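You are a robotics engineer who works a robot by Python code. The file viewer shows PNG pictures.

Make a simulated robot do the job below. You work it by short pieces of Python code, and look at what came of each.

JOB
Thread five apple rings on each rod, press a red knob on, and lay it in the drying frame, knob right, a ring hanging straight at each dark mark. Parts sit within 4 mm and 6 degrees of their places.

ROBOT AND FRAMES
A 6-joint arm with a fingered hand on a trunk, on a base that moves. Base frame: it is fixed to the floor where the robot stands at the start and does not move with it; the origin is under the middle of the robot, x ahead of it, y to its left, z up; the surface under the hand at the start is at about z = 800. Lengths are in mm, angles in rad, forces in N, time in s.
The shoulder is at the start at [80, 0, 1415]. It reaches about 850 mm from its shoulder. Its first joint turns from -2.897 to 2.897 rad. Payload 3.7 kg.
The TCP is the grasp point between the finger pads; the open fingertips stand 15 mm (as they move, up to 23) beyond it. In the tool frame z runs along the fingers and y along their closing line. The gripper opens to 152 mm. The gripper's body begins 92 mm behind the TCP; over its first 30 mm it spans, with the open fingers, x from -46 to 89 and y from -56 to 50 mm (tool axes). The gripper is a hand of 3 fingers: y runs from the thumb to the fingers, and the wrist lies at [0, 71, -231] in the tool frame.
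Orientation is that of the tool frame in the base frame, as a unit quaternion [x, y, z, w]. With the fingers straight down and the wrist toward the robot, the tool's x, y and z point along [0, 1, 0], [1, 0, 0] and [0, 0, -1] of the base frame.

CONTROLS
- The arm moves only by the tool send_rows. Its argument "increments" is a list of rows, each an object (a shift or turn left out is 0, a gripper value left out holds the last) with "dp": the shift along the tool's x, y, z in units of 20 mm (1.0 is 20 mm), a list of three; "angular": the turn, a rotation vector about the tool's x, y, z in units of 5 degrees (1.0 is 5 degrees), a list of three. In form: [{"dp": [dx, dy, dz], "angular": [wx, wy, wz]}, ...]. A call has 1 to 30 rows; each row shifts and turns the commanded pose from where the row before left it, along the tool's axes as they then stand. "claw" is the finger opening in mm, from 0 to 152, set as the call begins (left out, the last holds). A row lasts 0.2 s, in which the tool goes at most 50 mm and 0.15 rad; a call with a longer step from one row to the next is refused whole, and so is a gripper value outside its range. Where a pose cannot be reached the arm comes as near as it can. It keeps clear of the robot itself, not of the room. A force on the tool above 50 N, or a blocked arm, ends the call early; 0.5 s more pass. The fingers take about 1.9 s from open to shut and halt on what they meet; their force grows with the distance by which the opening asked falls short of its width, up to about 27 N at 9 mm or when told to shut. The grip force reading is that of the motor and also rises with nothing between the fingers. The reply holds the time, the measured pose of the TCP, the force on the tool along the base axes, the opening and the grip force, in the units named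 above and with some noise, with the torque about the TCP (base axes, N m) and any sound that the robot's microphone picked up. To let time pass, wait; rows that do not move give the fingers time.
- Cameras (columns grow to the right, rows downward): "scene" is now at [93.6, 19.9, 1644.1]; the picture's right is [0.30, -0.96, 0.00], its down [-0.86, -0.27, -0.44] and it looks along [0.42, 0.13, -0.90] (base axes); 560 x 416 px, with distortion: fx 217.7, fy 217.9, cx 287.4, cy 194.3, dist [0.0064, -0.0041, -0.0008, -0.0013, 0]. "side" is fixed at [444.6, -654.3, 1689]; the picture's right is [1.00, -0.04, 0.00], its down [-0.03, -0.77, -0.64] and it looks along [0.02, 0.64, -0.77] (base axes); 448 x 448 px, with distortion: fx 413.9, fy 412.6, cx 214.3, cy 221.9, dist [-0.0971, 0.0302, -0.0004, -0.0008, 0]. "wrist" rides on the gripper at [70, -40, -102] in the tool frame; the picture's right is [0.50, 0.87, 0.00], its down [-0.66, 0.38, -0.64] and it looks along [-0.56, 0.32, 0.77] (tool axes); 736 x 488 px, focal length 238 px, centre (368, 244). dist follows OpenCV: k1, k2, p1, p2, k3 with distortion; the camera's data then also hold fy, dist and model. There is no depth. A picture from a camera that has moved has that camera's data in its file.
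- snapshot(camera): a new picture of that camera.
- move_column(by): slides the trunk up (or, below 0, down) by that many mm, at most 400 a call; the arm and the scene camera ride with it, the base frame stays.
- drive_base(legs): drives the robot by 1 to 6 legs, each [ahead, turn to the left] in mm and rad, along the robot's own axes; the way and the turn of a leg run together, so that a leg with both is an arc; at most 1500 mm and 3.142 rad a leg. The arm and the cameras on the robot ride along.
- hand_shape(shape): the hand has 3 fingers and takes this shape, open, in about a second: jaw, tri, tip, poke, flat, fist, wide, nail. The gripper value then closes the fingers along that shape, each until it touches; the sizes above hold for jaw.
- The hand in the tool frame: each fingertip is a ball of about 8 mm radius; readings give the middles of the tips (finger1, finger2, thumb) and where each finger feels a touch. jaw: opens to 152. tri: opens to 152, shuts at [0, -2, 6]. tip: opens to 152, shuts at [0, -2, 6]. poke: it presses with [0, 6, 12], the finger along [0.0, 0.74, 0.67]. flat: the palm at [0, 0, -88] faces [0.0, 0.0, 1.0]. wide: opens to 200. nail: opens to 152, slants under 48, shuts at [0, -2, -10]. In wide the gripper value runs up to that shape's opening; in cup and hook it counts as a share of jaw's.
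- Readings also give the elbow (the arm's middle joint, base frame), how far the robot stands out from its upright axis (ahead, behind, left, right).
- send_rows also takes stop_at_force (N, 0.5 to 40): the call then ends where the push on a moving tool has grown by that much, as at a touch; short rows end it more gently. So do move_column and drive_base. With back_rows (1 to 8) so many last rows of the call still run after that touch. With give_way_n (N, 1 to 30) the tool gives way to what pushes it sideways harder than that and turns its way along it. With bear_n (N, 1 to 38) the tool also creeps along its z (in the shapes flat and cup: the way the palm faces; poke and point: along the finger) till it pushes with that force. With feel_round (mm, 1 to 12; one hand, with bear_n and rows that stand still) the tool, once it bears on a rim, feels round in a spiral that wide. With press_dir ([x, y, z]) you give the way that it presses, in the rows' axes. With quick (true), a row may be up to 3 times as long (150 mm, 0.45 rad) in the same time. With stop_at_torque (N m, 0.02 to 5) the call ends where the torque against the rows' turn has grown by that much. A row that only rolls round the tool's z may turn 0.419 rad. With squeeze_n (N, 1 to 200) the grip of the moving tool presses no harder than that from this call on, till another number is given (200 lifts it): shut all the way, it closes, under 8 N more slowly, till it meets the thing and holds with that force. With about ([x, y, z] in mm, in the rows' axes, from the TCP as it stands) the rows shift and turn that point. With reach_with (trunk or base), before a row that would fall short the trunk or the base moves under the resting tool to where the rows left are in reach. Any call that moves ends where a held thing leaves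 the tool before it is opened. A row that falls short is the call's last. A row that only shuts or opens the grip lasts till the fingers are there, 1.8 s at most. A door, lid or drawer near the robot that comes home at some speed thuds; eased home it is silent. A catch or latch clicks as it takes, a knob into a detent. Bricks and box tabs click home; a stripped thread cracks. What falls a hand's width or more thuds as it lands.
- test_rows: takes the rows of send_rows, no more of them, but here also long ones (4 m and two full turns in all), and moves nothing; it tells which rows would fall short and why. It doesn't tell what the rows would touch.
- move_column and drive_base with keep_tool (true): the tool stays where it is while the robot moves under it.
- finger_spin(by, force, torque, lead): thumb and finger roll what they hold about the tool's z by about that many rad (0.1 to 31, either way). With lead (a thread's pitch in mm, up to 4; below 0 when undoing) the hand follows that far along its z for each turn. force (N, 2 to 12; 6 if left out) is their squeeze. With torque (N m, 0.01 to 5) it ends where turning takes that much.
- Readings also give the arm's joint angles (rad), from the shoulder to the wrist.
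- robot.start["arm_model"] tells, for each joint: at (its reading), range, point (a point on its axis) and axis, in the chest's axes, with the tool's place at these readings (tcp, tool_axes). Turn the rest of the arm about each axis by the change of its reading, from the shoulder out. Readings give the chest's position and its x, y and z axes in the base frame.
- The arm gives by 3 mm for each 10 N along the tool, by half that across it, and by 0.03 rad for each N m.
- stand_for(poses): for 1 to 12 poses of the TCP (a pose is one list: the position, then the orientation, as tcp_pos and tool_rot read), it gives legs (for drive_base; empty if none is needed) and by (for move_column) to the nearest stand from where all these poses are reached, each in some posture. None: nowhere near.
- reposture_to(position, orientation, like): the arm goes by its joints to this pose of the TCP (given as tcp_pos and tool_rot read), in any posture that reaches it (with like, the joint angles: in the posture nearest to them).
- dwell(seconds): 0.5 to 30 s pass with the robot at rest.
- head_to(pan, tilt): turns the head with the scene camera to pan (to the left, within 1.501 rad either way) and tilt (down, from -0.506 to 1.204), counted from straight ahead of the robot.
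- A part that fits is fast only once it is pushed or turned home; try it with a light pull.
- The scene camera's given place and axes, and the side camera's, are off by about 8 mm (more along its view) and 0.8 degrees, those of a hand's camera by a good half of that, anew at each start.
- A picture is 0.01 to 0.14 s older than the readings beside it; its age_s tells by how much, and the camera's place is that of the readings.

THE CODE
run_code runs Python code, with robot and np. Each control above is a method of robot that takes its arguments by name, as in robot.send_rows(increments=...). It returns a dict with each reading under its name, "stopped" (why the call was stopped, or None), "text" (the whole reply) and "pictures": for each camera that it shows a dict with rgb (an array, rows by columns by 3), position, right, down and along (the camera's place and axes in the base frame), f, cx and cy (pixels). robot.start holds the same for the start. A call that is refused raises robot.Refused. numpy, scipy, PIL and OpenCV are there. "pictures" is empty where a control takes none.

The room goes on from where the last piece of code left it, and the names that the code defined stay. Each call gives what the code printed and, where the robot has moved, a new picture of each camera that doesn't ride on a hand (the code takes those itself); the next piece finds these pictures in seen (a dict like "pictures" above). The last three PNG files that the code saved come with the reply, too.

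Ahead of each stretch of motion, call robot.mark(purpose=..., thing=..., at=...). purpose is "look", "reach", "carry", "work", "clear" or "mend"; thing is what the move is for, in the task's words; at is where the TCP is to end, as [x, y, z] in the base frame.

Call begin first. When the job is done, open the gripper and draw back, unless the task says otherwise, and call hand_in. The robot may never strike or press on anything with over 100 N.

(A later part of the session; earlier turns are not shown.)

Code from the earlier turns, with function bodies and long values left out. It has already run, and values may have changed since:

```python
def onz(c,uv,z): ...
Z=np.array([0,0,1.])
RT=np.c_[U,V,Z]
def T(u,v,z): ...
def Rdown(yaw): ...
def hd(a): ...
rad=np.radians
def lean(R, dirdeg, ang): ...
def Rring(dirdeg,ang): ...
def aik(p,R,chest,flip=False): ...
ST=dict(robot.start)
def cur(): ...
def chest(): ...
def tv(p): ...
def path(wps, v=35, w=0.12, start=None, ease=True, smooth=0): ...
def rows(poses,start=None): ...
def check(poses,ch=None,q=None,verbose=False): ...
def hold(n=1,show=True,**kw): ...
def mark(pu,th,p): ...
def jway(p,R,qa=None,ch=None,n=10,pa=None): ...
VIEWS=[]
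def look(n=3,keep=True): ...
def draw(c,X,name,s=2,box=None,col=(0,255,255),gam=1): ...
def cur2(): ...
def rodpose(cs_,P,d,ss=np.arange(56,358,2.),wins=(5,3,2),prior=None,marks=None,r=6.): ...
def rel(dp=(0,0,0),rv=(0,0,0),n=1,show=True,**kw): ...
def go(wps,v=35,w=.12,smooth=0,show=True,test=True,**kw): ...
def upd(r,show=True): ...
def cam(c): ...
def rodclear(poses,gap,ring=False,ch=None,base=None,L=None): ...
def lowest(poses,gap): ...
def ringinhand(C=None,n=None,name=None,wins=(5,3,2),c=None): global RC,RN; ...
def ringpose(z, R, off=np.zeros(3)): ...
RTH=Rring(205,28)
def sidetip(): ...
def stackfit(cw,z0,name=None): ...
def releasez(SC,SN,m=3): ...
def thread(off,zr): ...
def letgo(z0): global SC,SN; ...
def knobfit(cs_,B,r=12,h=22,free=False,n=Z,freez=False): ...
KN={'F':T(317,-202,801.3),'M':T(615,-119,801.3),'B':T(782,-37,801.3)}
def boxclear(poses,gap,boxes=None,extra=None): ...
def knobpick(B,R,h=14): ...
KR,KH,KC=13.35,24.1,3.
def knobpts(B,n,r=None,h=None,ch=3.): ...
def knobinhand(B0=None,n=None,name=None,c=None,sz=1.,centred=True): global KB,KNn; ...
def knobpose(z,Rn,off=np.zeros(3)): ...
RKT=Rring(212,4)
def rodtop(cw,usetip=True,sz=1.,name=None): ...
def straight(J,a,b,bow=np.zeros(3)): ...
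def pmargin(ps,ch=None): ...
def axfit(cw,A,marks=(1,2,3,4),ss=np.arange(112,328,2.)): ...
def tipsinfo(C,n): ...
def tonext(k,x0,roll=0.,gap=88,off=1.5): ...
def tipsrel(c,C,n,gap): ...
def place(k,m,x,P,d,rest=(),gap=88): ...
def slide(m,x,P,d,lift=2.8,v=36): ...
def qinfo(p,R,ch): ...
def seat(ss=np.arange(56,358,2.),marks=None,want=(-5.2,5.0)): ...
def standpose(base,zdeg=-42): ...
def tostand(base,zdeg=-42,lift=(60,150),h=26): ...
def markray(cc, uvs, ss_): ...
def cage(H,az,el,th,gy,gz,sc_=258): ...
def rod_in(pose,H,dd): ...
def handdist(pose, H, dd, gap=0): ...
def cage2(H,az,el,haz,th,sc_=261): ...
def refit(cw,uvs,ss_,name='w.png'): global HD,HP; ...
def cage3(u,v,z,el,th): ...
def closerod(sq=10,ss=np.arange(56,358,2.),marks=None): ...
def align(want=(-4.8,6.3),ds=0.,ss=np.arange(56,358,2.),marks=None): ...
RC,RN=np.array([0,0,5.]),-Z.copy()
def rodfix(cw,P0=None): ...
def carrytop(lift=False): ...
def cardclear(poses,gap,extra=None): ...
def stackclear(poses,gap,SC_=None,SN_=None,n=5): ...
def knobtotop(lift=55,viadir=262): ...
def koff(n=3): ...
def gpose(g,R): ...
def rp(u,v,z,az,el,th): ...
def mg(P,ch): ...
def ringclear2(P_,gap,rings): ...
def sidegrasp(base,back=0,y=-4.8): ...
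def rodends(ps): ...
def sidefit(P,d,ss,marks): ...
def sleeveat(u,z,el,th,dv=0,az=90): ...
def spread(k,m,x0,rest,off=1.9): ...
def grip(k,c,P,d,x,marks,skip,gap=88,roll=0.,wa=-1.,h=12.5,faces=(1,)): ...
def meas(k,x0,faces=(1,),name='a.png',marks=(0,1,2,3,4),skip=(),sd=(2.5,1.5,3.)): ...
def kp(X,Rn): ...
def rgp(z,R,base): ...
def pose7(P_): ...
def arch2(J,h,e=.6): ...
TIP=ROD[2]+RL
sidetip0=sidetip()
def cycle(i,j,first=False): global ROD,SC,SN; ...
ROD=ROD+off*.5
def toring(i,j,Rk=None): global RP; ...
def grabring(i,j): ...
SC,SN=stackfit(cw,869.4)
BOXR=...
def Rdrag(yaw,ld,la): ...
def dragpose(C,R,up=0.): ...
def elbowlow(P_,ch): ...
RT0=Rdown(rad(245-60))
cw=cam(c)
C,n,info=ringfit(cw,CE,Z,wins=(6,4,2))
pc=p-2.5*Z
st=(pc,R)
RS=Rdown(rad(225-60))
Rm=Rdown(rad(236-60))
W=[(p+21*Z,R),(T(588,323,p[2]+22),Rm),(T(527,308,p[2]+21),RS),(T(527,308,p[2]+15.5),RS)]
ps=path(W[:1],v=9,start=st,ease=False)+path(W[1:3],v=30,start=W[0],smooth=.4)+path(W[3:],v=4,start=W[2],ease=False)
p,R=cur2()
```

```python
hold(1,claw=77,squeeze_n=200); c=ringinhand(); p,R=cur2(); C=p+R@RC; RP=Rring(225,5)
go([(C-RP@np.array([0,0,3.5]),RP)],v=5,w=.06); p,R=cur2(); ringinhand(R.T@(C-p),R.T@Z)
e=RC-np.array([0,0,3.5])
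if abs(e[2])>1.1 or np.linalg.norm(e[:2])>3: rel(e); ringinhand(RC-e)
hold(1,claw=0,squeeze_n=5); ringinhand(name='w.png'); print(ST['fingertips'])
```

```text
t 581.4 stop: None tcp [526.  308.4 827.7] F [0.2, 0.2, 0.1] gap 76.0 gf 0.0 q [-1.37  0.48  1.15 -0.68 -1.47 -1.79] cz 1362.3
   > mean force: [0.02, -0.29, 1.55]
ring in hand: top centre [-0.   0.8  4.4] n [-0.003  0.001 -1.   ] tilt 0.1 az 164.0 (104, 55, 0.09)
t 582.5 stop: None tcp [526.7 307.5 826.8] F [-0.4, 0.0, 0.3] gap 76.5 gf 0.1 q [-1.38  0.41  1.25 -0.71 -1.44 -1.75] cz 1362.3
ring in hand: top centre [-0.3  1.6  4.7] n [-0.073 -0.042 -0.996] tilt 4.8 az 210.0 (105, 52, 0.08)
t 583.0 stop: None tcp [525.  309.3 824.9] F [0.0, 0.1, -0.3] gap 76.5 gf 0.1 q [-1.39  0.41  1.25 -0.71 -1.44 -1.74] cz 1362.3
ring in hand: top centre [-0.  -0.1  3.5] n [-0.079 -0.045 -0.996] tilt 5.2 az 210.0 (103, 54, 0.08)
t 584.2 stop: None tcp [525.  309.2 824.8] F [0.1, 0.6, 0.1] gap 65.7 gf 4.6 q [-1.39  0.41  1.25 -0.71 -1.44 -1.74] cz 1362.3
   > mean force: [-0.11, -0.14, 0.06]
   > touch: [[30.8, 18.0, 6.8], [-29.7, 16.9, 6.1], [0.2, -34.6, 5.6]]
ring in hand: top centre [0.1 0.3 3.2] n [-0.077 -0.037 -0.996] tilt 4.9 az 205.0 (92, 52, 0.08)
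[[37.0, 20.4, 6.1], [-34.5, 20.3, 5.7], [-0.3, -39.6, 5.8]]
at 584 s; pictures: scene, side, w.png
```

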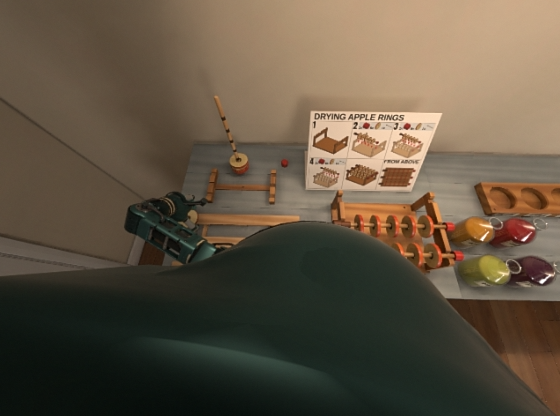

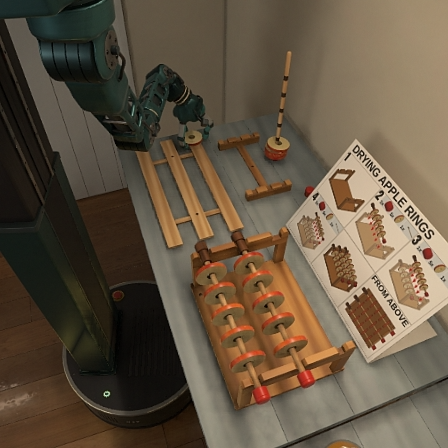

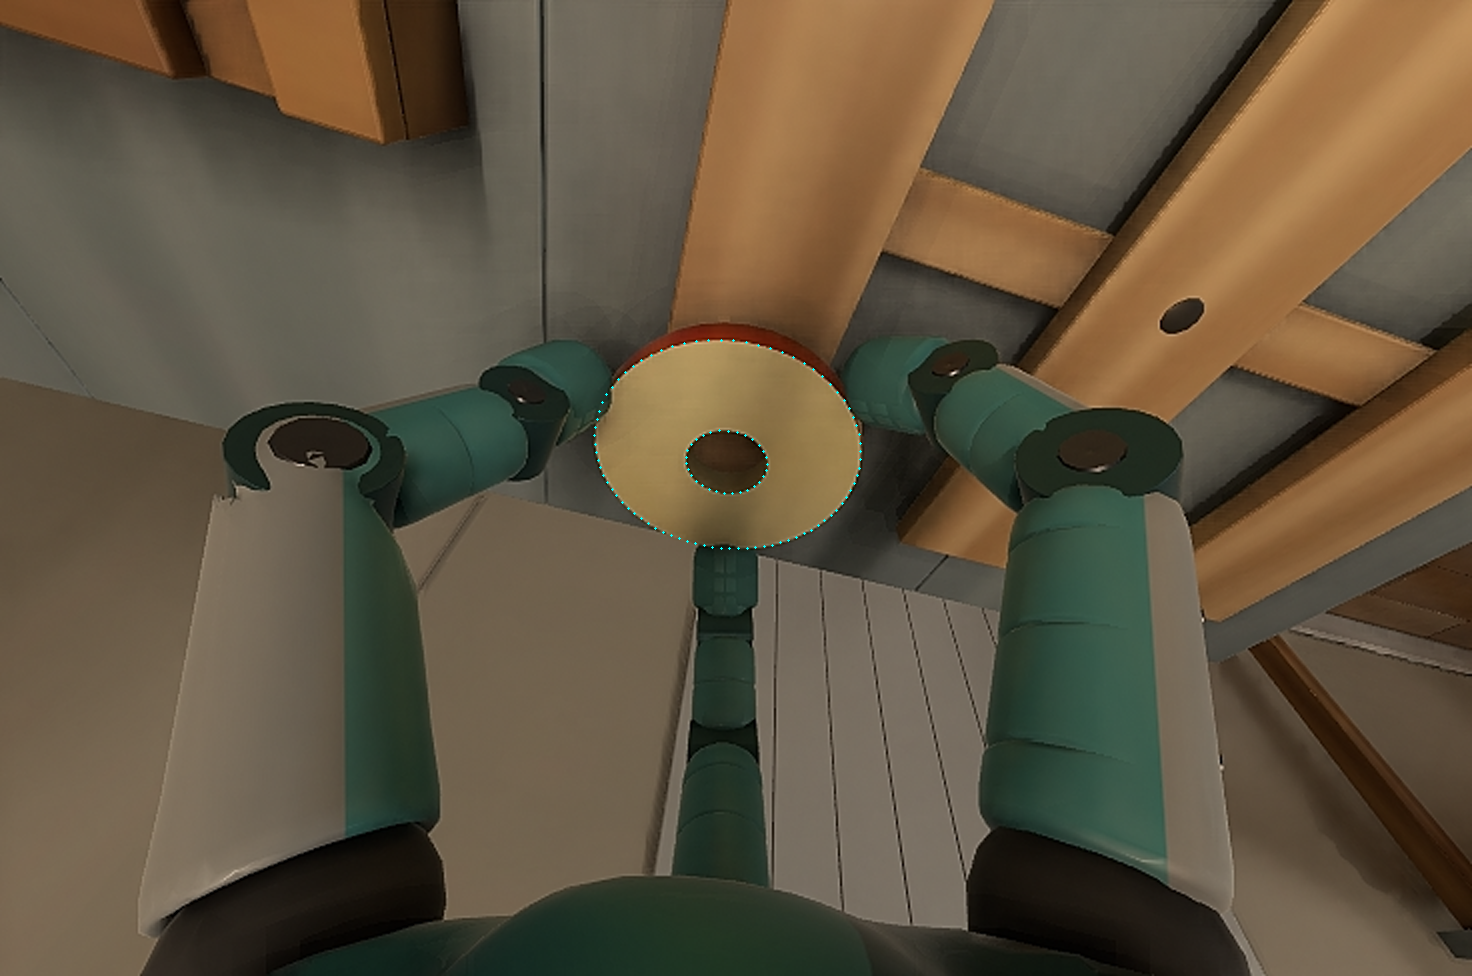

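```python
mark('carry','apple ring',ringpose(905,RTH)[0]); r=upd(robot.move_column(by=1422-chest()[2])); ringinhand(); assert RC[2]<4.5
off=carrytop(lift=False); print(tv(off)); c=VIEWS[-1]; print(tv(SC),SN.round(2)); SC2,SN2=stackfit(cam(c),869.4,'a.png')
```

```text
t 585.5 stop: None tcp [526.  309.3 885.5] F [0.5, 0.9, -0.4] gap 65.7 gf 5.0 q [-1.39  0.41  1.25 -0.71 -1.44 -1.74] cz 1422.8
   > touch: [[30.7, 17.8, 6.9], [-29.6, 16.7, 5.5], [-0.4, -33.7, 5.7]]
ring in hand: top centre [0.1 0.2 3.3] n [-0.074 -0.04  -0.996] tilt 4.8 az 208.0 (83, 51, 0.12)
rows 12 margin 0.15 jump 0.09 end [-0.82  0.83  1.66 -0.67 -1.83 -2.32]
[188, 169, 149, 130, 111, 91, 66, 44, 29, 14, 12, 16]
t 588.5 stop: None tcp [ 749.1  142.3 1188.7] F [0.3, -0.2, -0.5] gap 65.7 gf 4.8 q [-0.82  0.83  1.66 -0.67 -1.84 -2.33] cz 1422.6
   > touch: [[31.2, 18.2, 5.5], [-30.5, 17.9, 5.7], [-0.2, -33.9, 6.4]]
ring in hand: top centre [-0.1  0.2  3.4] n [-0.072 -0.043 -0.996] tilt 4.8 az 211.0 (73, 60, 0.11)
rod [751.3 143.5 801.5] (78, 20, array([0.1 , 0.08]))
[-0.9 -0.   0. ]
[756.8 144.2 869.4] [0.25 0.13 0.96]
top ring [757.1 144.3 858.9] tilt 5.9 toward -9.0 (103, 50, 0.08)
at 589 s; pictures: scene, side, a.png
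```

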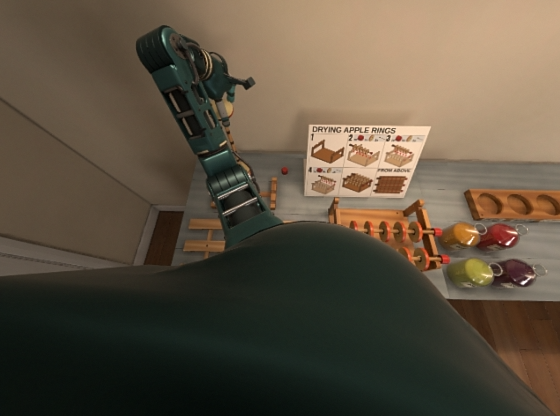

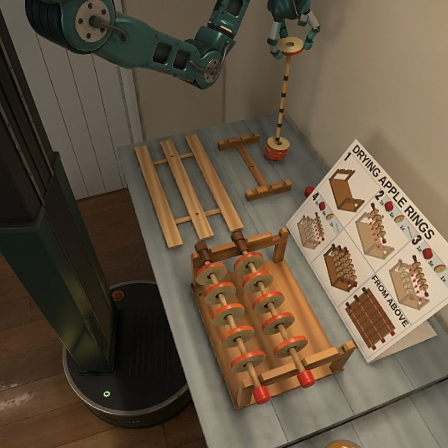

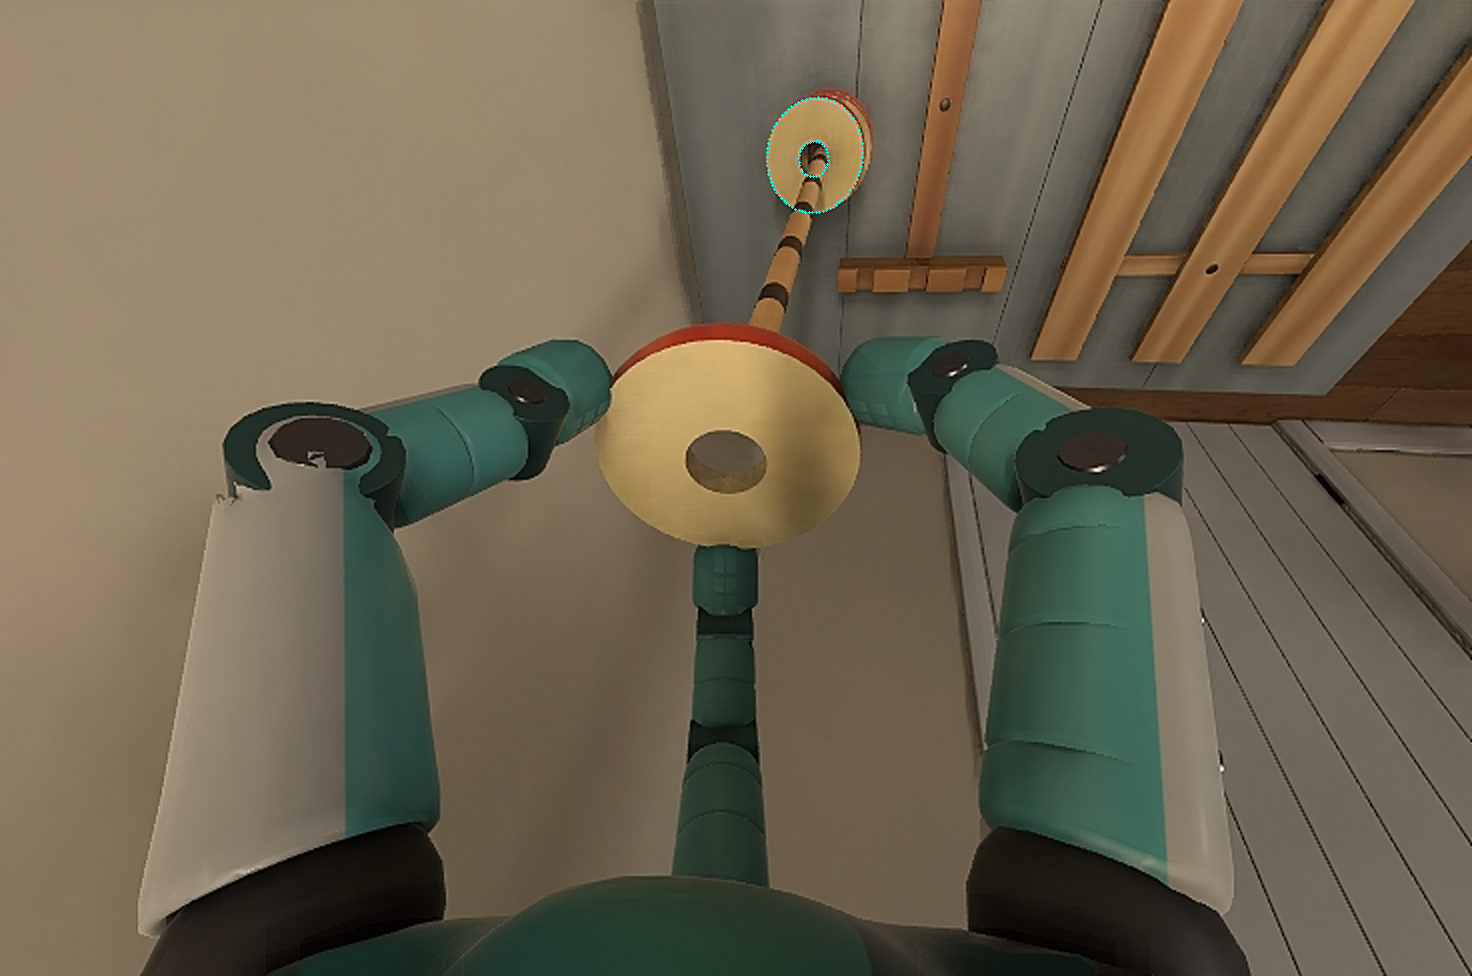

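```python
zr=releasez(SC,SN)-3; print(zr); r=thread(off,zr); assert not r['stopped'] and np.abs(sidetip()-sidetip0).max()<2.5 and RC[2]<7.5
letgo(SC[2]+9.5)
```

```text
905.3886342598826
t 592.6 stop: None tcp [752.6 141.7 913.3] F [0.1, -0.8, -0.8] gap 65.4 gf 4.8 q [-0.83  0.35  1.31 -0.83 -1.   -1.61] cz 1422.3
   > touch: [[31.1, 18.5, 6.6], [-29.3, 16.1, 5.5], [-0.2, -35.2, 6.2]]
ring in hand: top centre [-0.1  0.1  3.4] n [-0.07  -0.036 -0.997] tilt 4.5 az 207.0 (89, 48, 0.09)
ring at [755.7 143.6 906. ] side tip [288.9  51. ]
t 593.9 stop: None tcp [752.4 141.5 913.7] F [0.2, -0.5, 0.0] gap 96.3 gf 0.0 q [-0.83  0.35  1.31 -0.83 -1.   -1.61] cz 1422.3
   > mean force: [0.05, 0.17, -0.23]
side tip [288.8  51.1]
top ring [755.3 145.8 871.1] tilt 5.1 toward -3.0 (110, 48, 0.08)
at 594 s; pictures: scene, side, a.png
```

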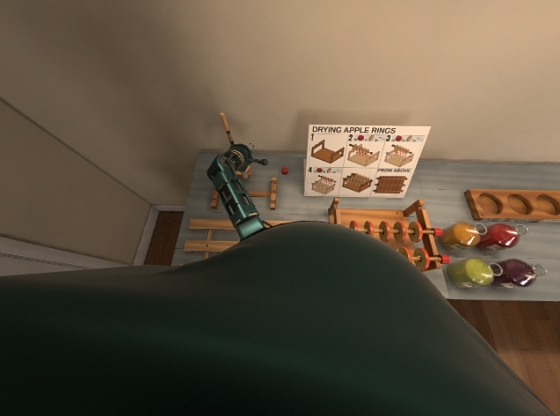

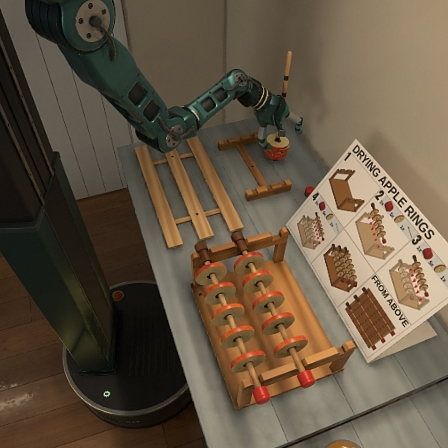

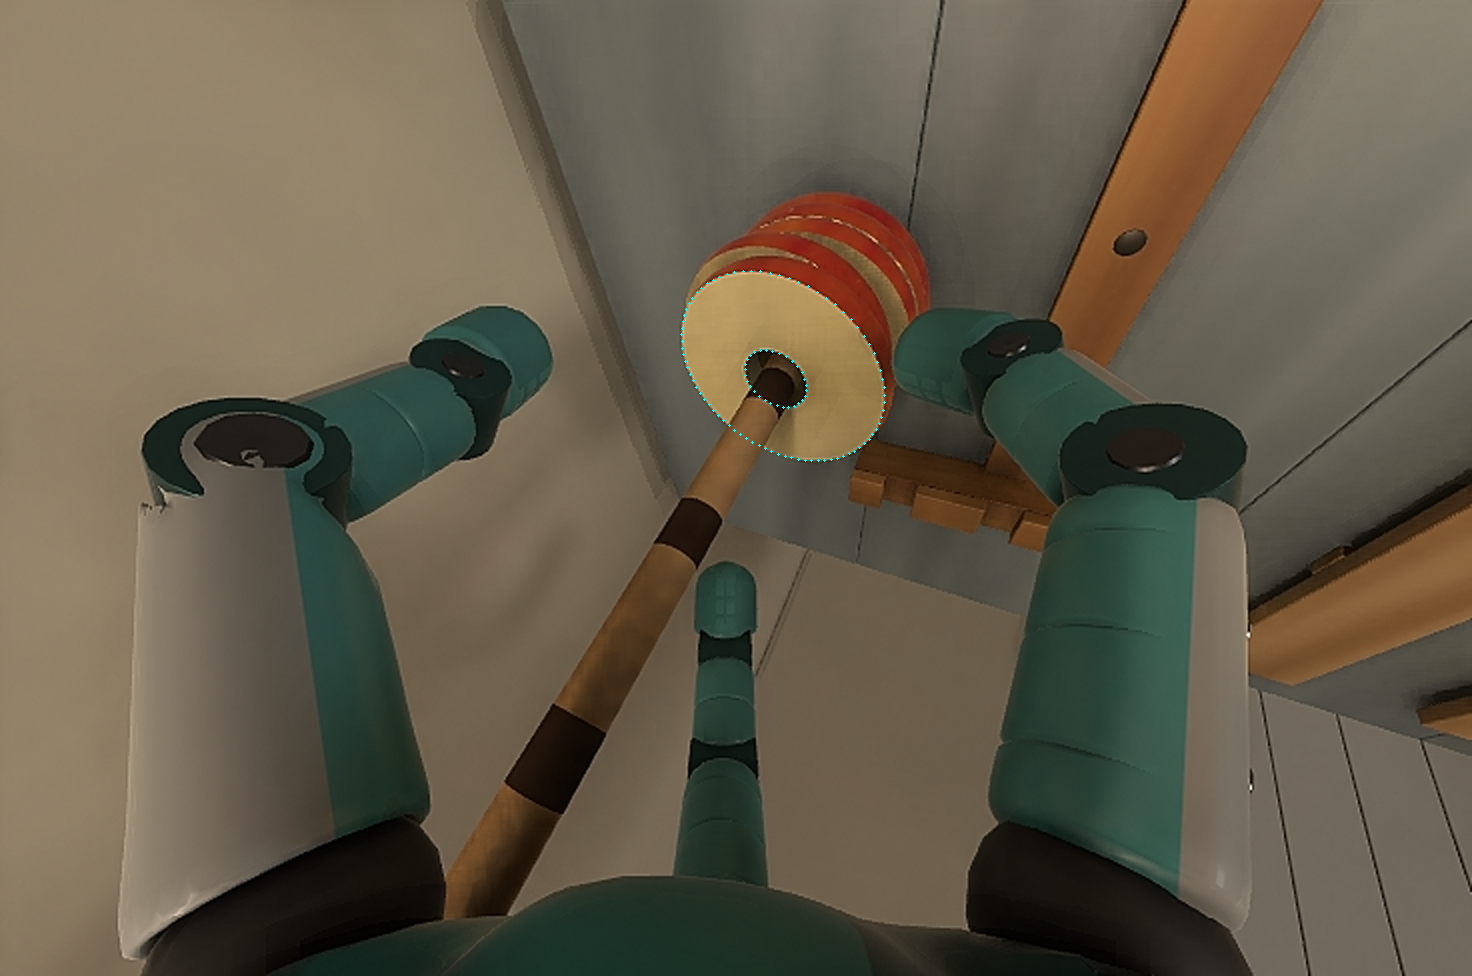

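```python
P,d,info=rodpose([cam(VIEWS[-1])],ROD,Z,ss=np.arange(85,260,2.),wins=(4,3,2),marks=(1,2,3)); print(tv(P+140*d),(d@RT).round(4),info)
ROD=T(753.2,143.7,801.5); sidetip0=sidetip()
CZK=1355.; dzk=chest()[2]-CZK; RK=Rring(161,6); pk=knobpick(KN['B'],RK,16); pre=(pk[0]+(36+dzk)*Z,RK)
p,R=cur2(); w1=(p+85*hd(rad(215))+22*Z,R); J=jway(*pre,qa=aik(*w1,chest()),pa=w1); J=straight(J,w1[0],pre[0],30*hd(rad(215))+10*Z)
pp=path([w1]+J,v=42,w=.14,smooth=1.); check(pp); print(pmargin(pp),rodclear(pp,70),rodclear(pp,40),stackclear(pp,70),cardclear(pp,40),boxclear(pp,40),boxclear(pp,40,BOXR),lowest(pp,40),sep='\n'); print([tv(a).round().astype(int).tolist() for a,_ in pp])
print([cardclear([(pk[0]+t*Z,RK)],36) for t in(100,70,36,0)],qinfo(*pk,chest()-dzk*Z))
```

```text
[753.7 144.5 940.6] [0.0032 0.0017 1.    ] ([78], [15], 0.1)
rows 10 margin 0.46 jump 0.27 end [-0.51  0.72  0.85 -0.75 -1.52 -1.49]
(0.46, 0.27)
[17, 26, 43, 53, 60, 68, 81, 62, 45, 42]
[4, 26, 49, 61, 65, 74, 87, 62, 45, 42]
[20, 48, 60, 68, 75, 84, 93, 105, 120, 130]
[147, 142, 139, 132, 109, 84, 62, 44, 35, 34]
[254, 228, 206, 188, 174, 164, 159, 160, 166, 171]
[108, 105, 96, 89, 87, 87, 87, 85, 82, 66]
[890, 899, 907, 912, 915, 916, 916, 913, 909, 907]
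[[737, 131, 918], [708, 110, 928], [691, 86, 935], [688, 61, 939], [695, 36, 941], [706, 14, 941], [723, -4, 938], [744, -18, 935], [767, -31, 930], [780, -37, 927]]
[[35], [37], [26], [18]] (0.57, [-0.51, 0.77, 0.61, -0.77, -1.38, -1.35])
at 594 s; pictures: none, as the robot has not moved
```

```python
import inspect
print(tv(cur()[0]), chest())
print(tv(w1[0]), len(J), tv(J[-1][0]), tv(pk[0]), tv(pre[0]), CZK)
```

```text
[752.4 141.5 913.7] [1.7480e+02 2.0000e-01 1.4223e+03]
[682.8  93.2 935.6] 10 [779.9 -36.8 926.6] [779.9 -36.8 823.3] [779.9 -36.8 926.6] 1355.0
at 594 s; pictures: none, as the robot has not moved
```

```python
mark('reach','red knob',pk[0])
r=go([w1]+J,v=42,w=.14,smooth=1.,claw=36)
if not r.get('stopped'):
    r=upd(robot.move_column(by=float(CZK-chest()[2])))
    c=look(); cw=cam(c)
    B,_,_,info=knobfit([cw],KN['B'],KR,KH); print(tv(B),tv(KN['B']),info)
    draw(cw,knobpts(B,Z),'a.png',4,(250,120,500,340),gam=.7)
```

```text
t 596.8 stop: None tcp [781.7 -38.  925.3] F [0.4, 0.6, 0.5] gap 36.0 gf 0.1 q [-0.51  0.72  0.84 -0.75 -1.52 -1.48] cz 1422.3
t 598.2 stop: None tcp [780.5 -37.4 858.6] F [0.1, -0.2, 0.2] gap 36.0 gf 0.1 q [-0.51  0.72  0.84 -0.75 -1.52 -1.48] cz 1354.8
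[780.1 -36.7 801.3] [780.5 -37.  801.3] ([175], 0.25)
at 598 s; pictures: scene, side, a.png
```

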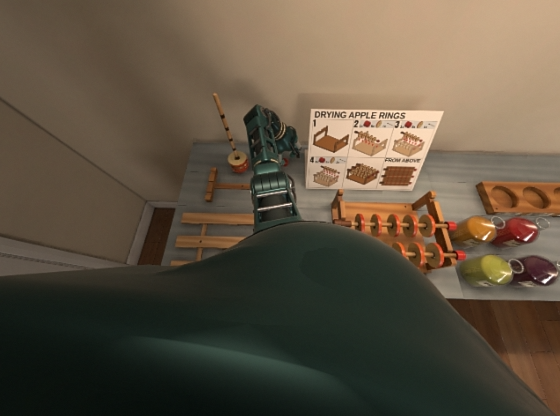

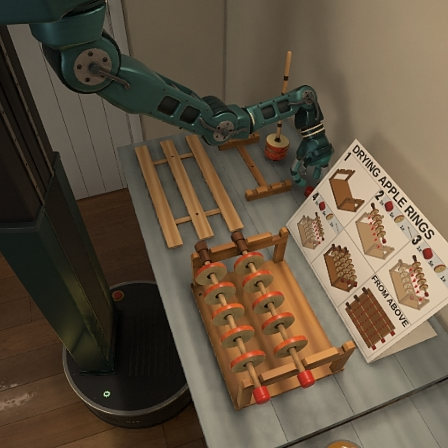

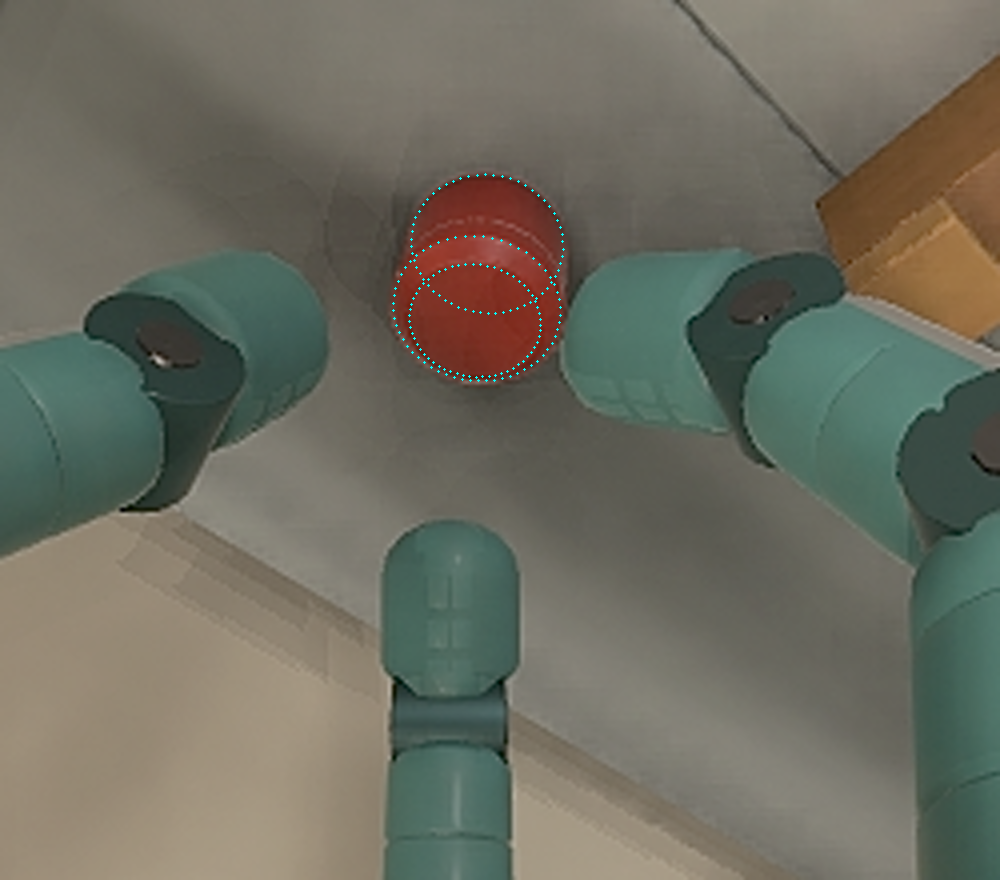

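```python
KN['B']=B
pk=knobpick(B,RK,16)
r=go([pk],v=14)
p,R=cur2()
c=knobinhand(R.T@(B-p),R.T@Z,name='a.png',centred=False)
print(ST['fingertips'], KB+KNn*(6-KB[2])/KNn[2])
```

```text
t 599.3 stop: None tcp [780.7 -37.2 824.7] F [-0.2, 0.0, -0.7] gap 36.0 gf 0.0 q [-0.51  0.76  0.63 -0.77 -1.39 -1.37] cz 1354.8
knob in hand: bottom [ 1.   0.5 21.4] axis [-0.089 -0.051 -0.995] 120 0.19
[[22.5, 13.2, 5.7], [-23.1, 13.1, 6.3], [-0.1, -26.9, 5.6]] [-0.35747385 -0.27461195  6.        ]
at 599 s; pictures: scene, side, a.png
```

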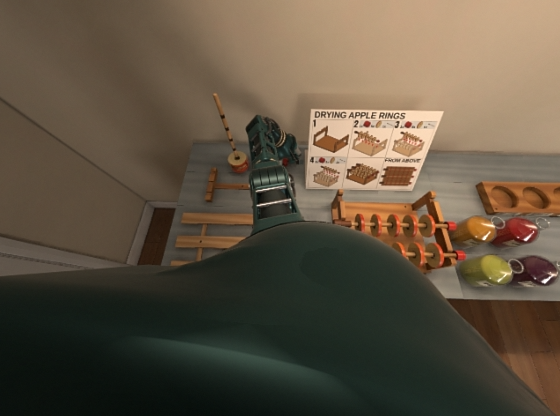

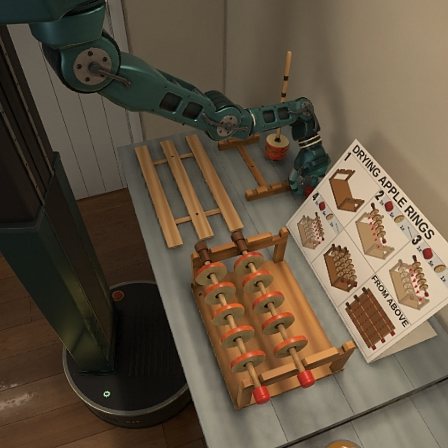

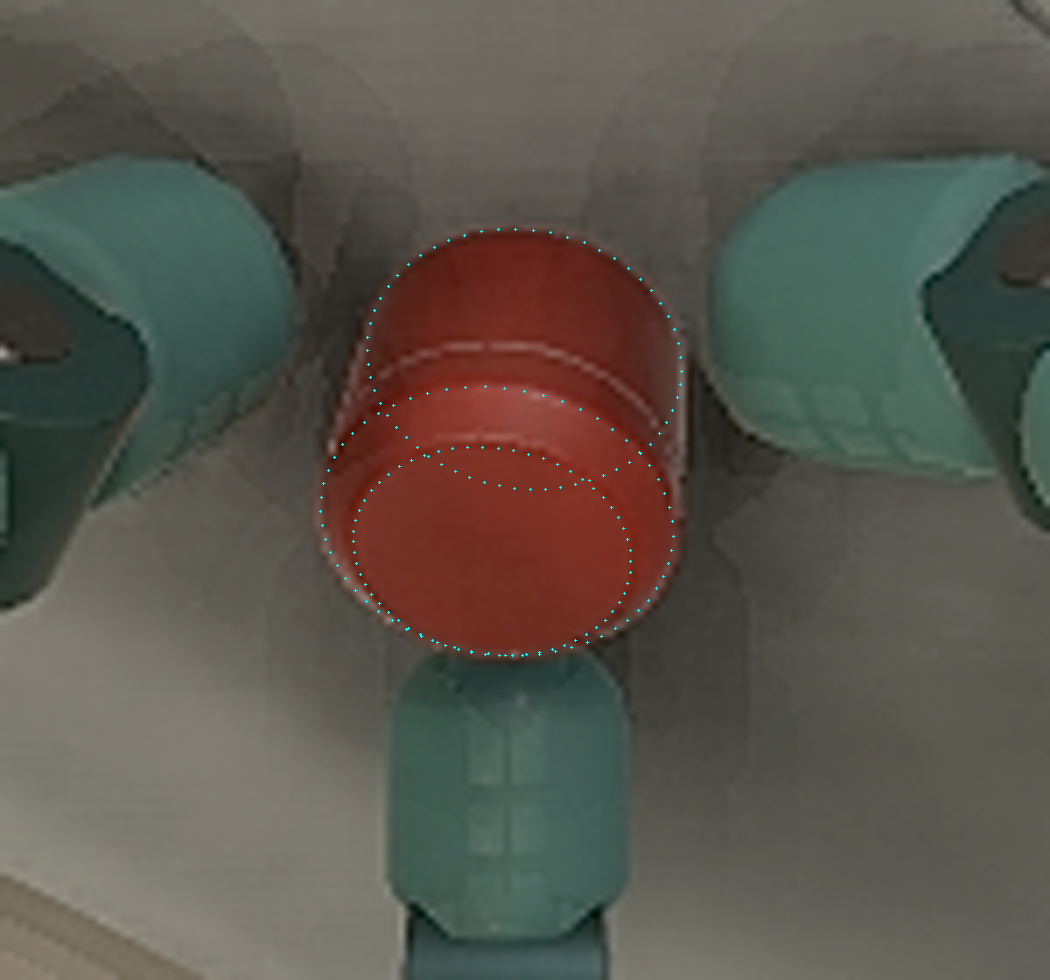

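```python
r=hold(1,claw=0,squeeze_n=14)
print(ST['fingertips'])
c=knobinhand(name='a.png')
mark('carry','red knob',knobpose(TIP,RKT)[0])
r=upd(robot.move_column(by=float(1430-chest()[2])))
c=knobinhand(name='b.png')
print(qinfo(*knobpose(TIP+30,RKT)) if 'qinfo' in globals() else '')
```

```text
t 600.4 stop: None tcp [780.3 -37.1 824.4] F [0.2, 0.1, 0.5] gap 24.0 gf 10.4 q [-0.51  0.76  0.63 -0.77 -1.39 -1.37] cz 1354.8
   > mean force: [0.06, 0.03, 0.34]
   > touch: [[11.9, 8.6, 4.9], [-12.7, 7.9, 6.3], [-0.1, -11.8, 5.0]]
[[17.0, 9.8, 4.8], [-17.4, 10.4, 6.5], [0.4, -18.4, 6.0]]
knob in hand: bottom [ 1.7  1.1 20. ] axis [-0.089 -0.051 -0.995] 93 0.26
t 601.9 stop: None tcp [778.9 -36.9 897.2] F [0.0, 1.5, 0.0] gap 24.1 gf 10.0 q [-0.51  0.76  0.63 -0.77 -1.39 -1.36] cz 1429.2
   > touch: [[12.0, 8.3, 5.2], [-13.3, 7.7, 6.5], [0.5, -11.9, 6.3]]
knob in hand: bottom [ 2.   1.3 19.9] axis [-0.089 -0.051 -0.995] 89 0.21
Traceback (most recent call last):
  File "code271", line 7, in <module>
    print(qinfo(*knobpose(TIP+30,RKT)) if 'qinfo' in globals() else '')
          ~~~~~^^^^^^^^^^^^^^^^^^^^^^^
TypeError: qinfo() missing 1 required positional argument: 'ch'
at 602 s; pictures: scene, side, a.png, b.png
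```

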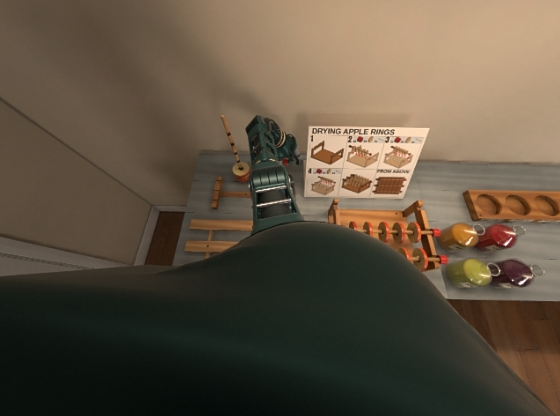

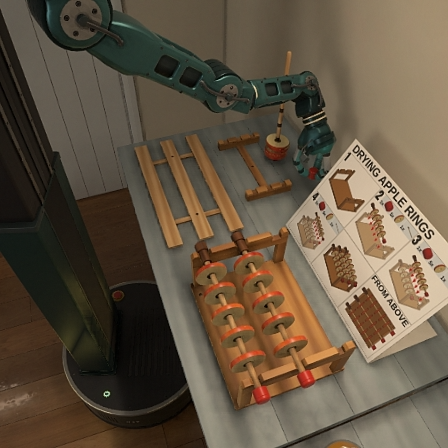

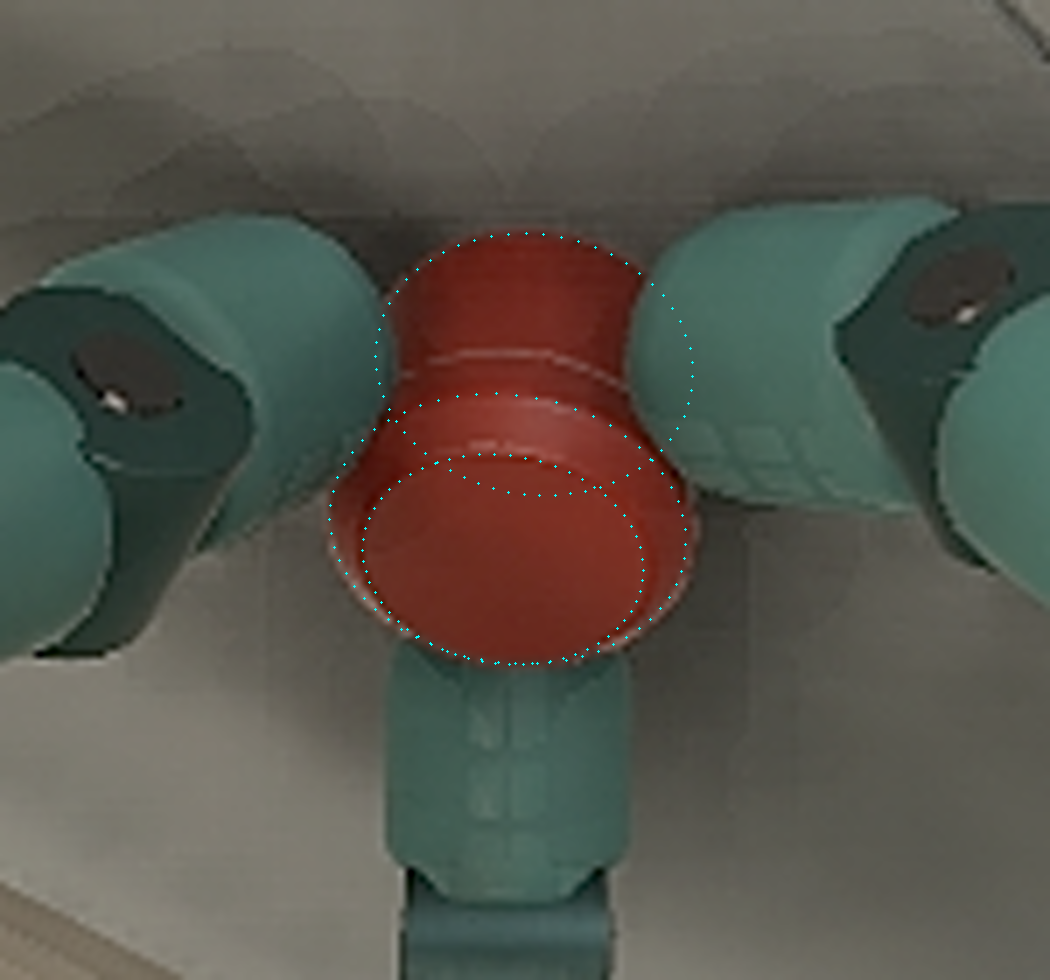

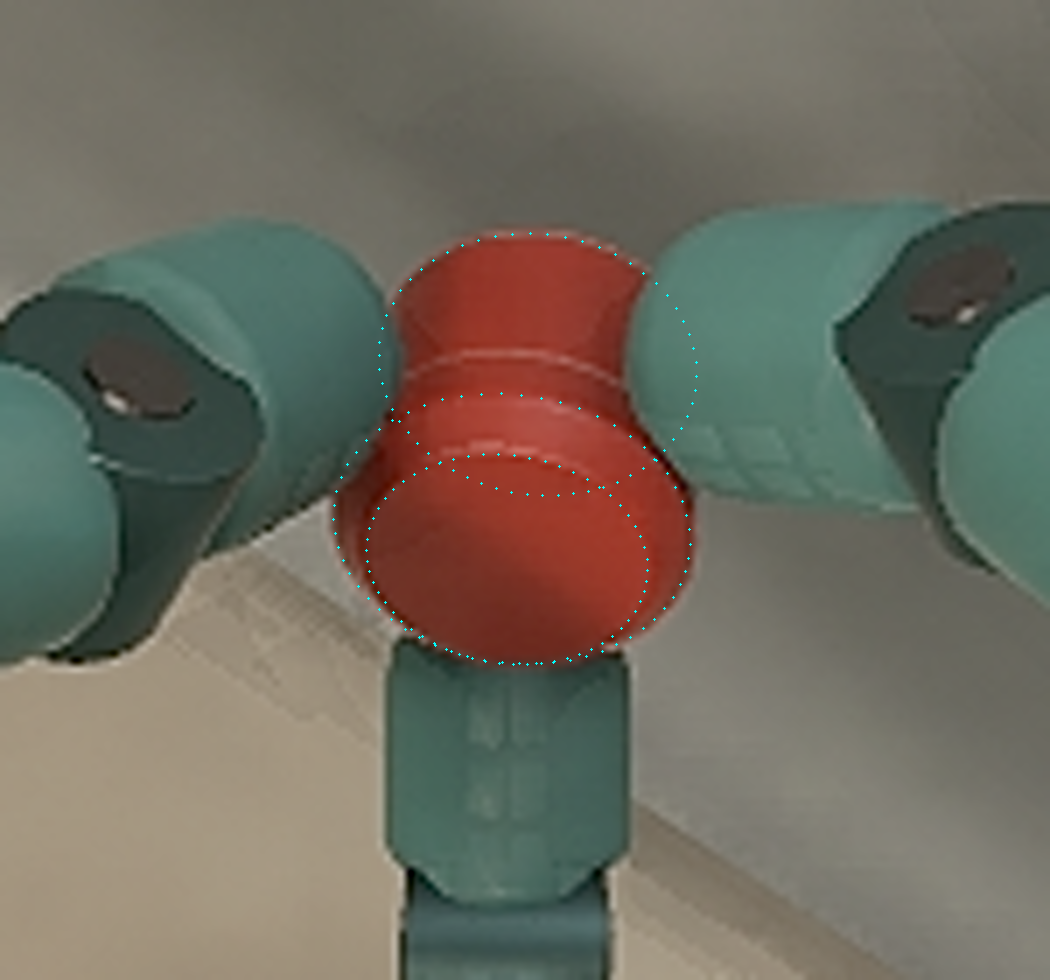

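```python
def knobplan(lift=55,viadir=262):
    p,R=cur2(); top=knobpose(TIP+30,RKT); w1=(p+lift*Z,R)
    via=knobpose(TIP+26,Rring(210,4),55*hd(rad(viadir))); via=(via[0],lean(via[1],200,8))
    W=[w1]+jway(*via,n=6,qa=aik(*w1,chest()),pa=w1)+[top]; pp=path(W,v=42,smooth=1.2); check(pp); rc=rodclear(pp,30); bc=boxclear(pp,30); cc=cardclear(pp,30)
    kc=[int(np.linalg.norm(np.r_[((a+B_@KB)-ROD)[:2],max(0,(a+B_@KB)[2]-TIP)])-20) for a,B_ in pp]
    print(rc,bc,cc,kc,pmargin(pp),sep='\n'); print(np.array([tv(a) for a,_ in pp]).round())
knobplan(15)
```

```text
rows 11 margin 0.13 jump 0.15 end [-0.79  0.94  1.52 -0.59 -1.88 -2.47]
[40, 29, 32, 51, 62, 48, 29, 27, 22, 28, 31]
[170, 201, 234, 267, 300, 331, 362, 386, 409, 436, 454]
[41, 55, 69, 84, 109, 139, 171, 201, 230, 262, 279]
[158, 142, 125, 109, 92, 75, 59, 44, 28, 15, 10]
(0.13, 0.15)
[[ 781.  -32.  917.]
 [ 790.  -15.  953.]
 [ 797.    4.  990.]
 [ 800.   22. 1027.]
 [ 798.   39. 1065.]
 [ 791.   55. 1102.]
 [ 780.   68. 1139.]
 [ 765.   79. 1172.]
 [ 755.   96. 1197.]
 [ 751.  123. 1212.]
 [ 754.  144. 1214.]]
at 602 s; pictures: none, as the robot has not moved
```

```python
p,R=cur2(); top=knobpose(TIP+30,RKT); w1=(p+15*Z,R)
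via=knobpose(TIP+26,Rring(210,4),55*hd(rad(262))); via=(via[0],lean(via[1],200,8))
W=[w1]+jway(*via,n=6,qa=aik(*w1,chest()),pa=w1)+[top]; pp=path(W,v=42,smooth=1.2)
bw=boxclear(pp,30,BOXR); print(bw, BOXR.keys()); print([qinfo(*x,chest())[0] for x in pp])
assert min(bw)>15
r=knobtotop(15)
c=knobinhand(name='b.png'); tipw=rodtop(cam(c),True,name='a.png'); print(sidetip())
```

```text
[68, 61, 58, 60, 63, 66, 73, 85, 92, 93, 88] dict_keys(['Lrest', 'Rrest', 'tray', 'wall'])
[0.56, 0.5, 0.45, 0.4, 0.35, 0.3, 0.25, 0.2, 0.16, 0.13, 0.13]
rows 11 margin 0.13 jump 0.15 end [-0.79  0.94  1.52 -0.59 -1.88 -2.47]
[40, 29, 32, 51, 62, 48, 29, 27, 22, 28, 31]
[170, 201, 234, 267, 300, 331, 362, 386, 409, 436, 454]
[41, 55, 69, 84, 109, 139, 171, 201, 230, 262, 279]
[158, 142, 125, 109, 92, 75, 59, 44, 28, 15, 10]
(0.13, 0.15)
t 604.6 stop: None tcp [ 756.   143.4 1216.8] F [0.7, 0.6, 0.0] gap 23.3 gf 9.9 q [-0.8   0.95  1.51 -0.6  -1.88 -2.47] cz 1429.2
   > touch: [[11.3, 8.0, 5.3], [-12.6, 8.1, 6.2], [0.4, -12.9, 6.2]]
knob in hand: bottom [ 1.9  1.3 20.1] axis [-0.089 -0.051 -0.995] 85 0.22
tip [ 752.9  142.4 1162.7] [-0.0014 -0.0035  1.    ] 110 20 7 [0.13 0.42 0.79]
[288.4  51.7]
at 605 s; pictures: scene, side, b.png, a.png
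```

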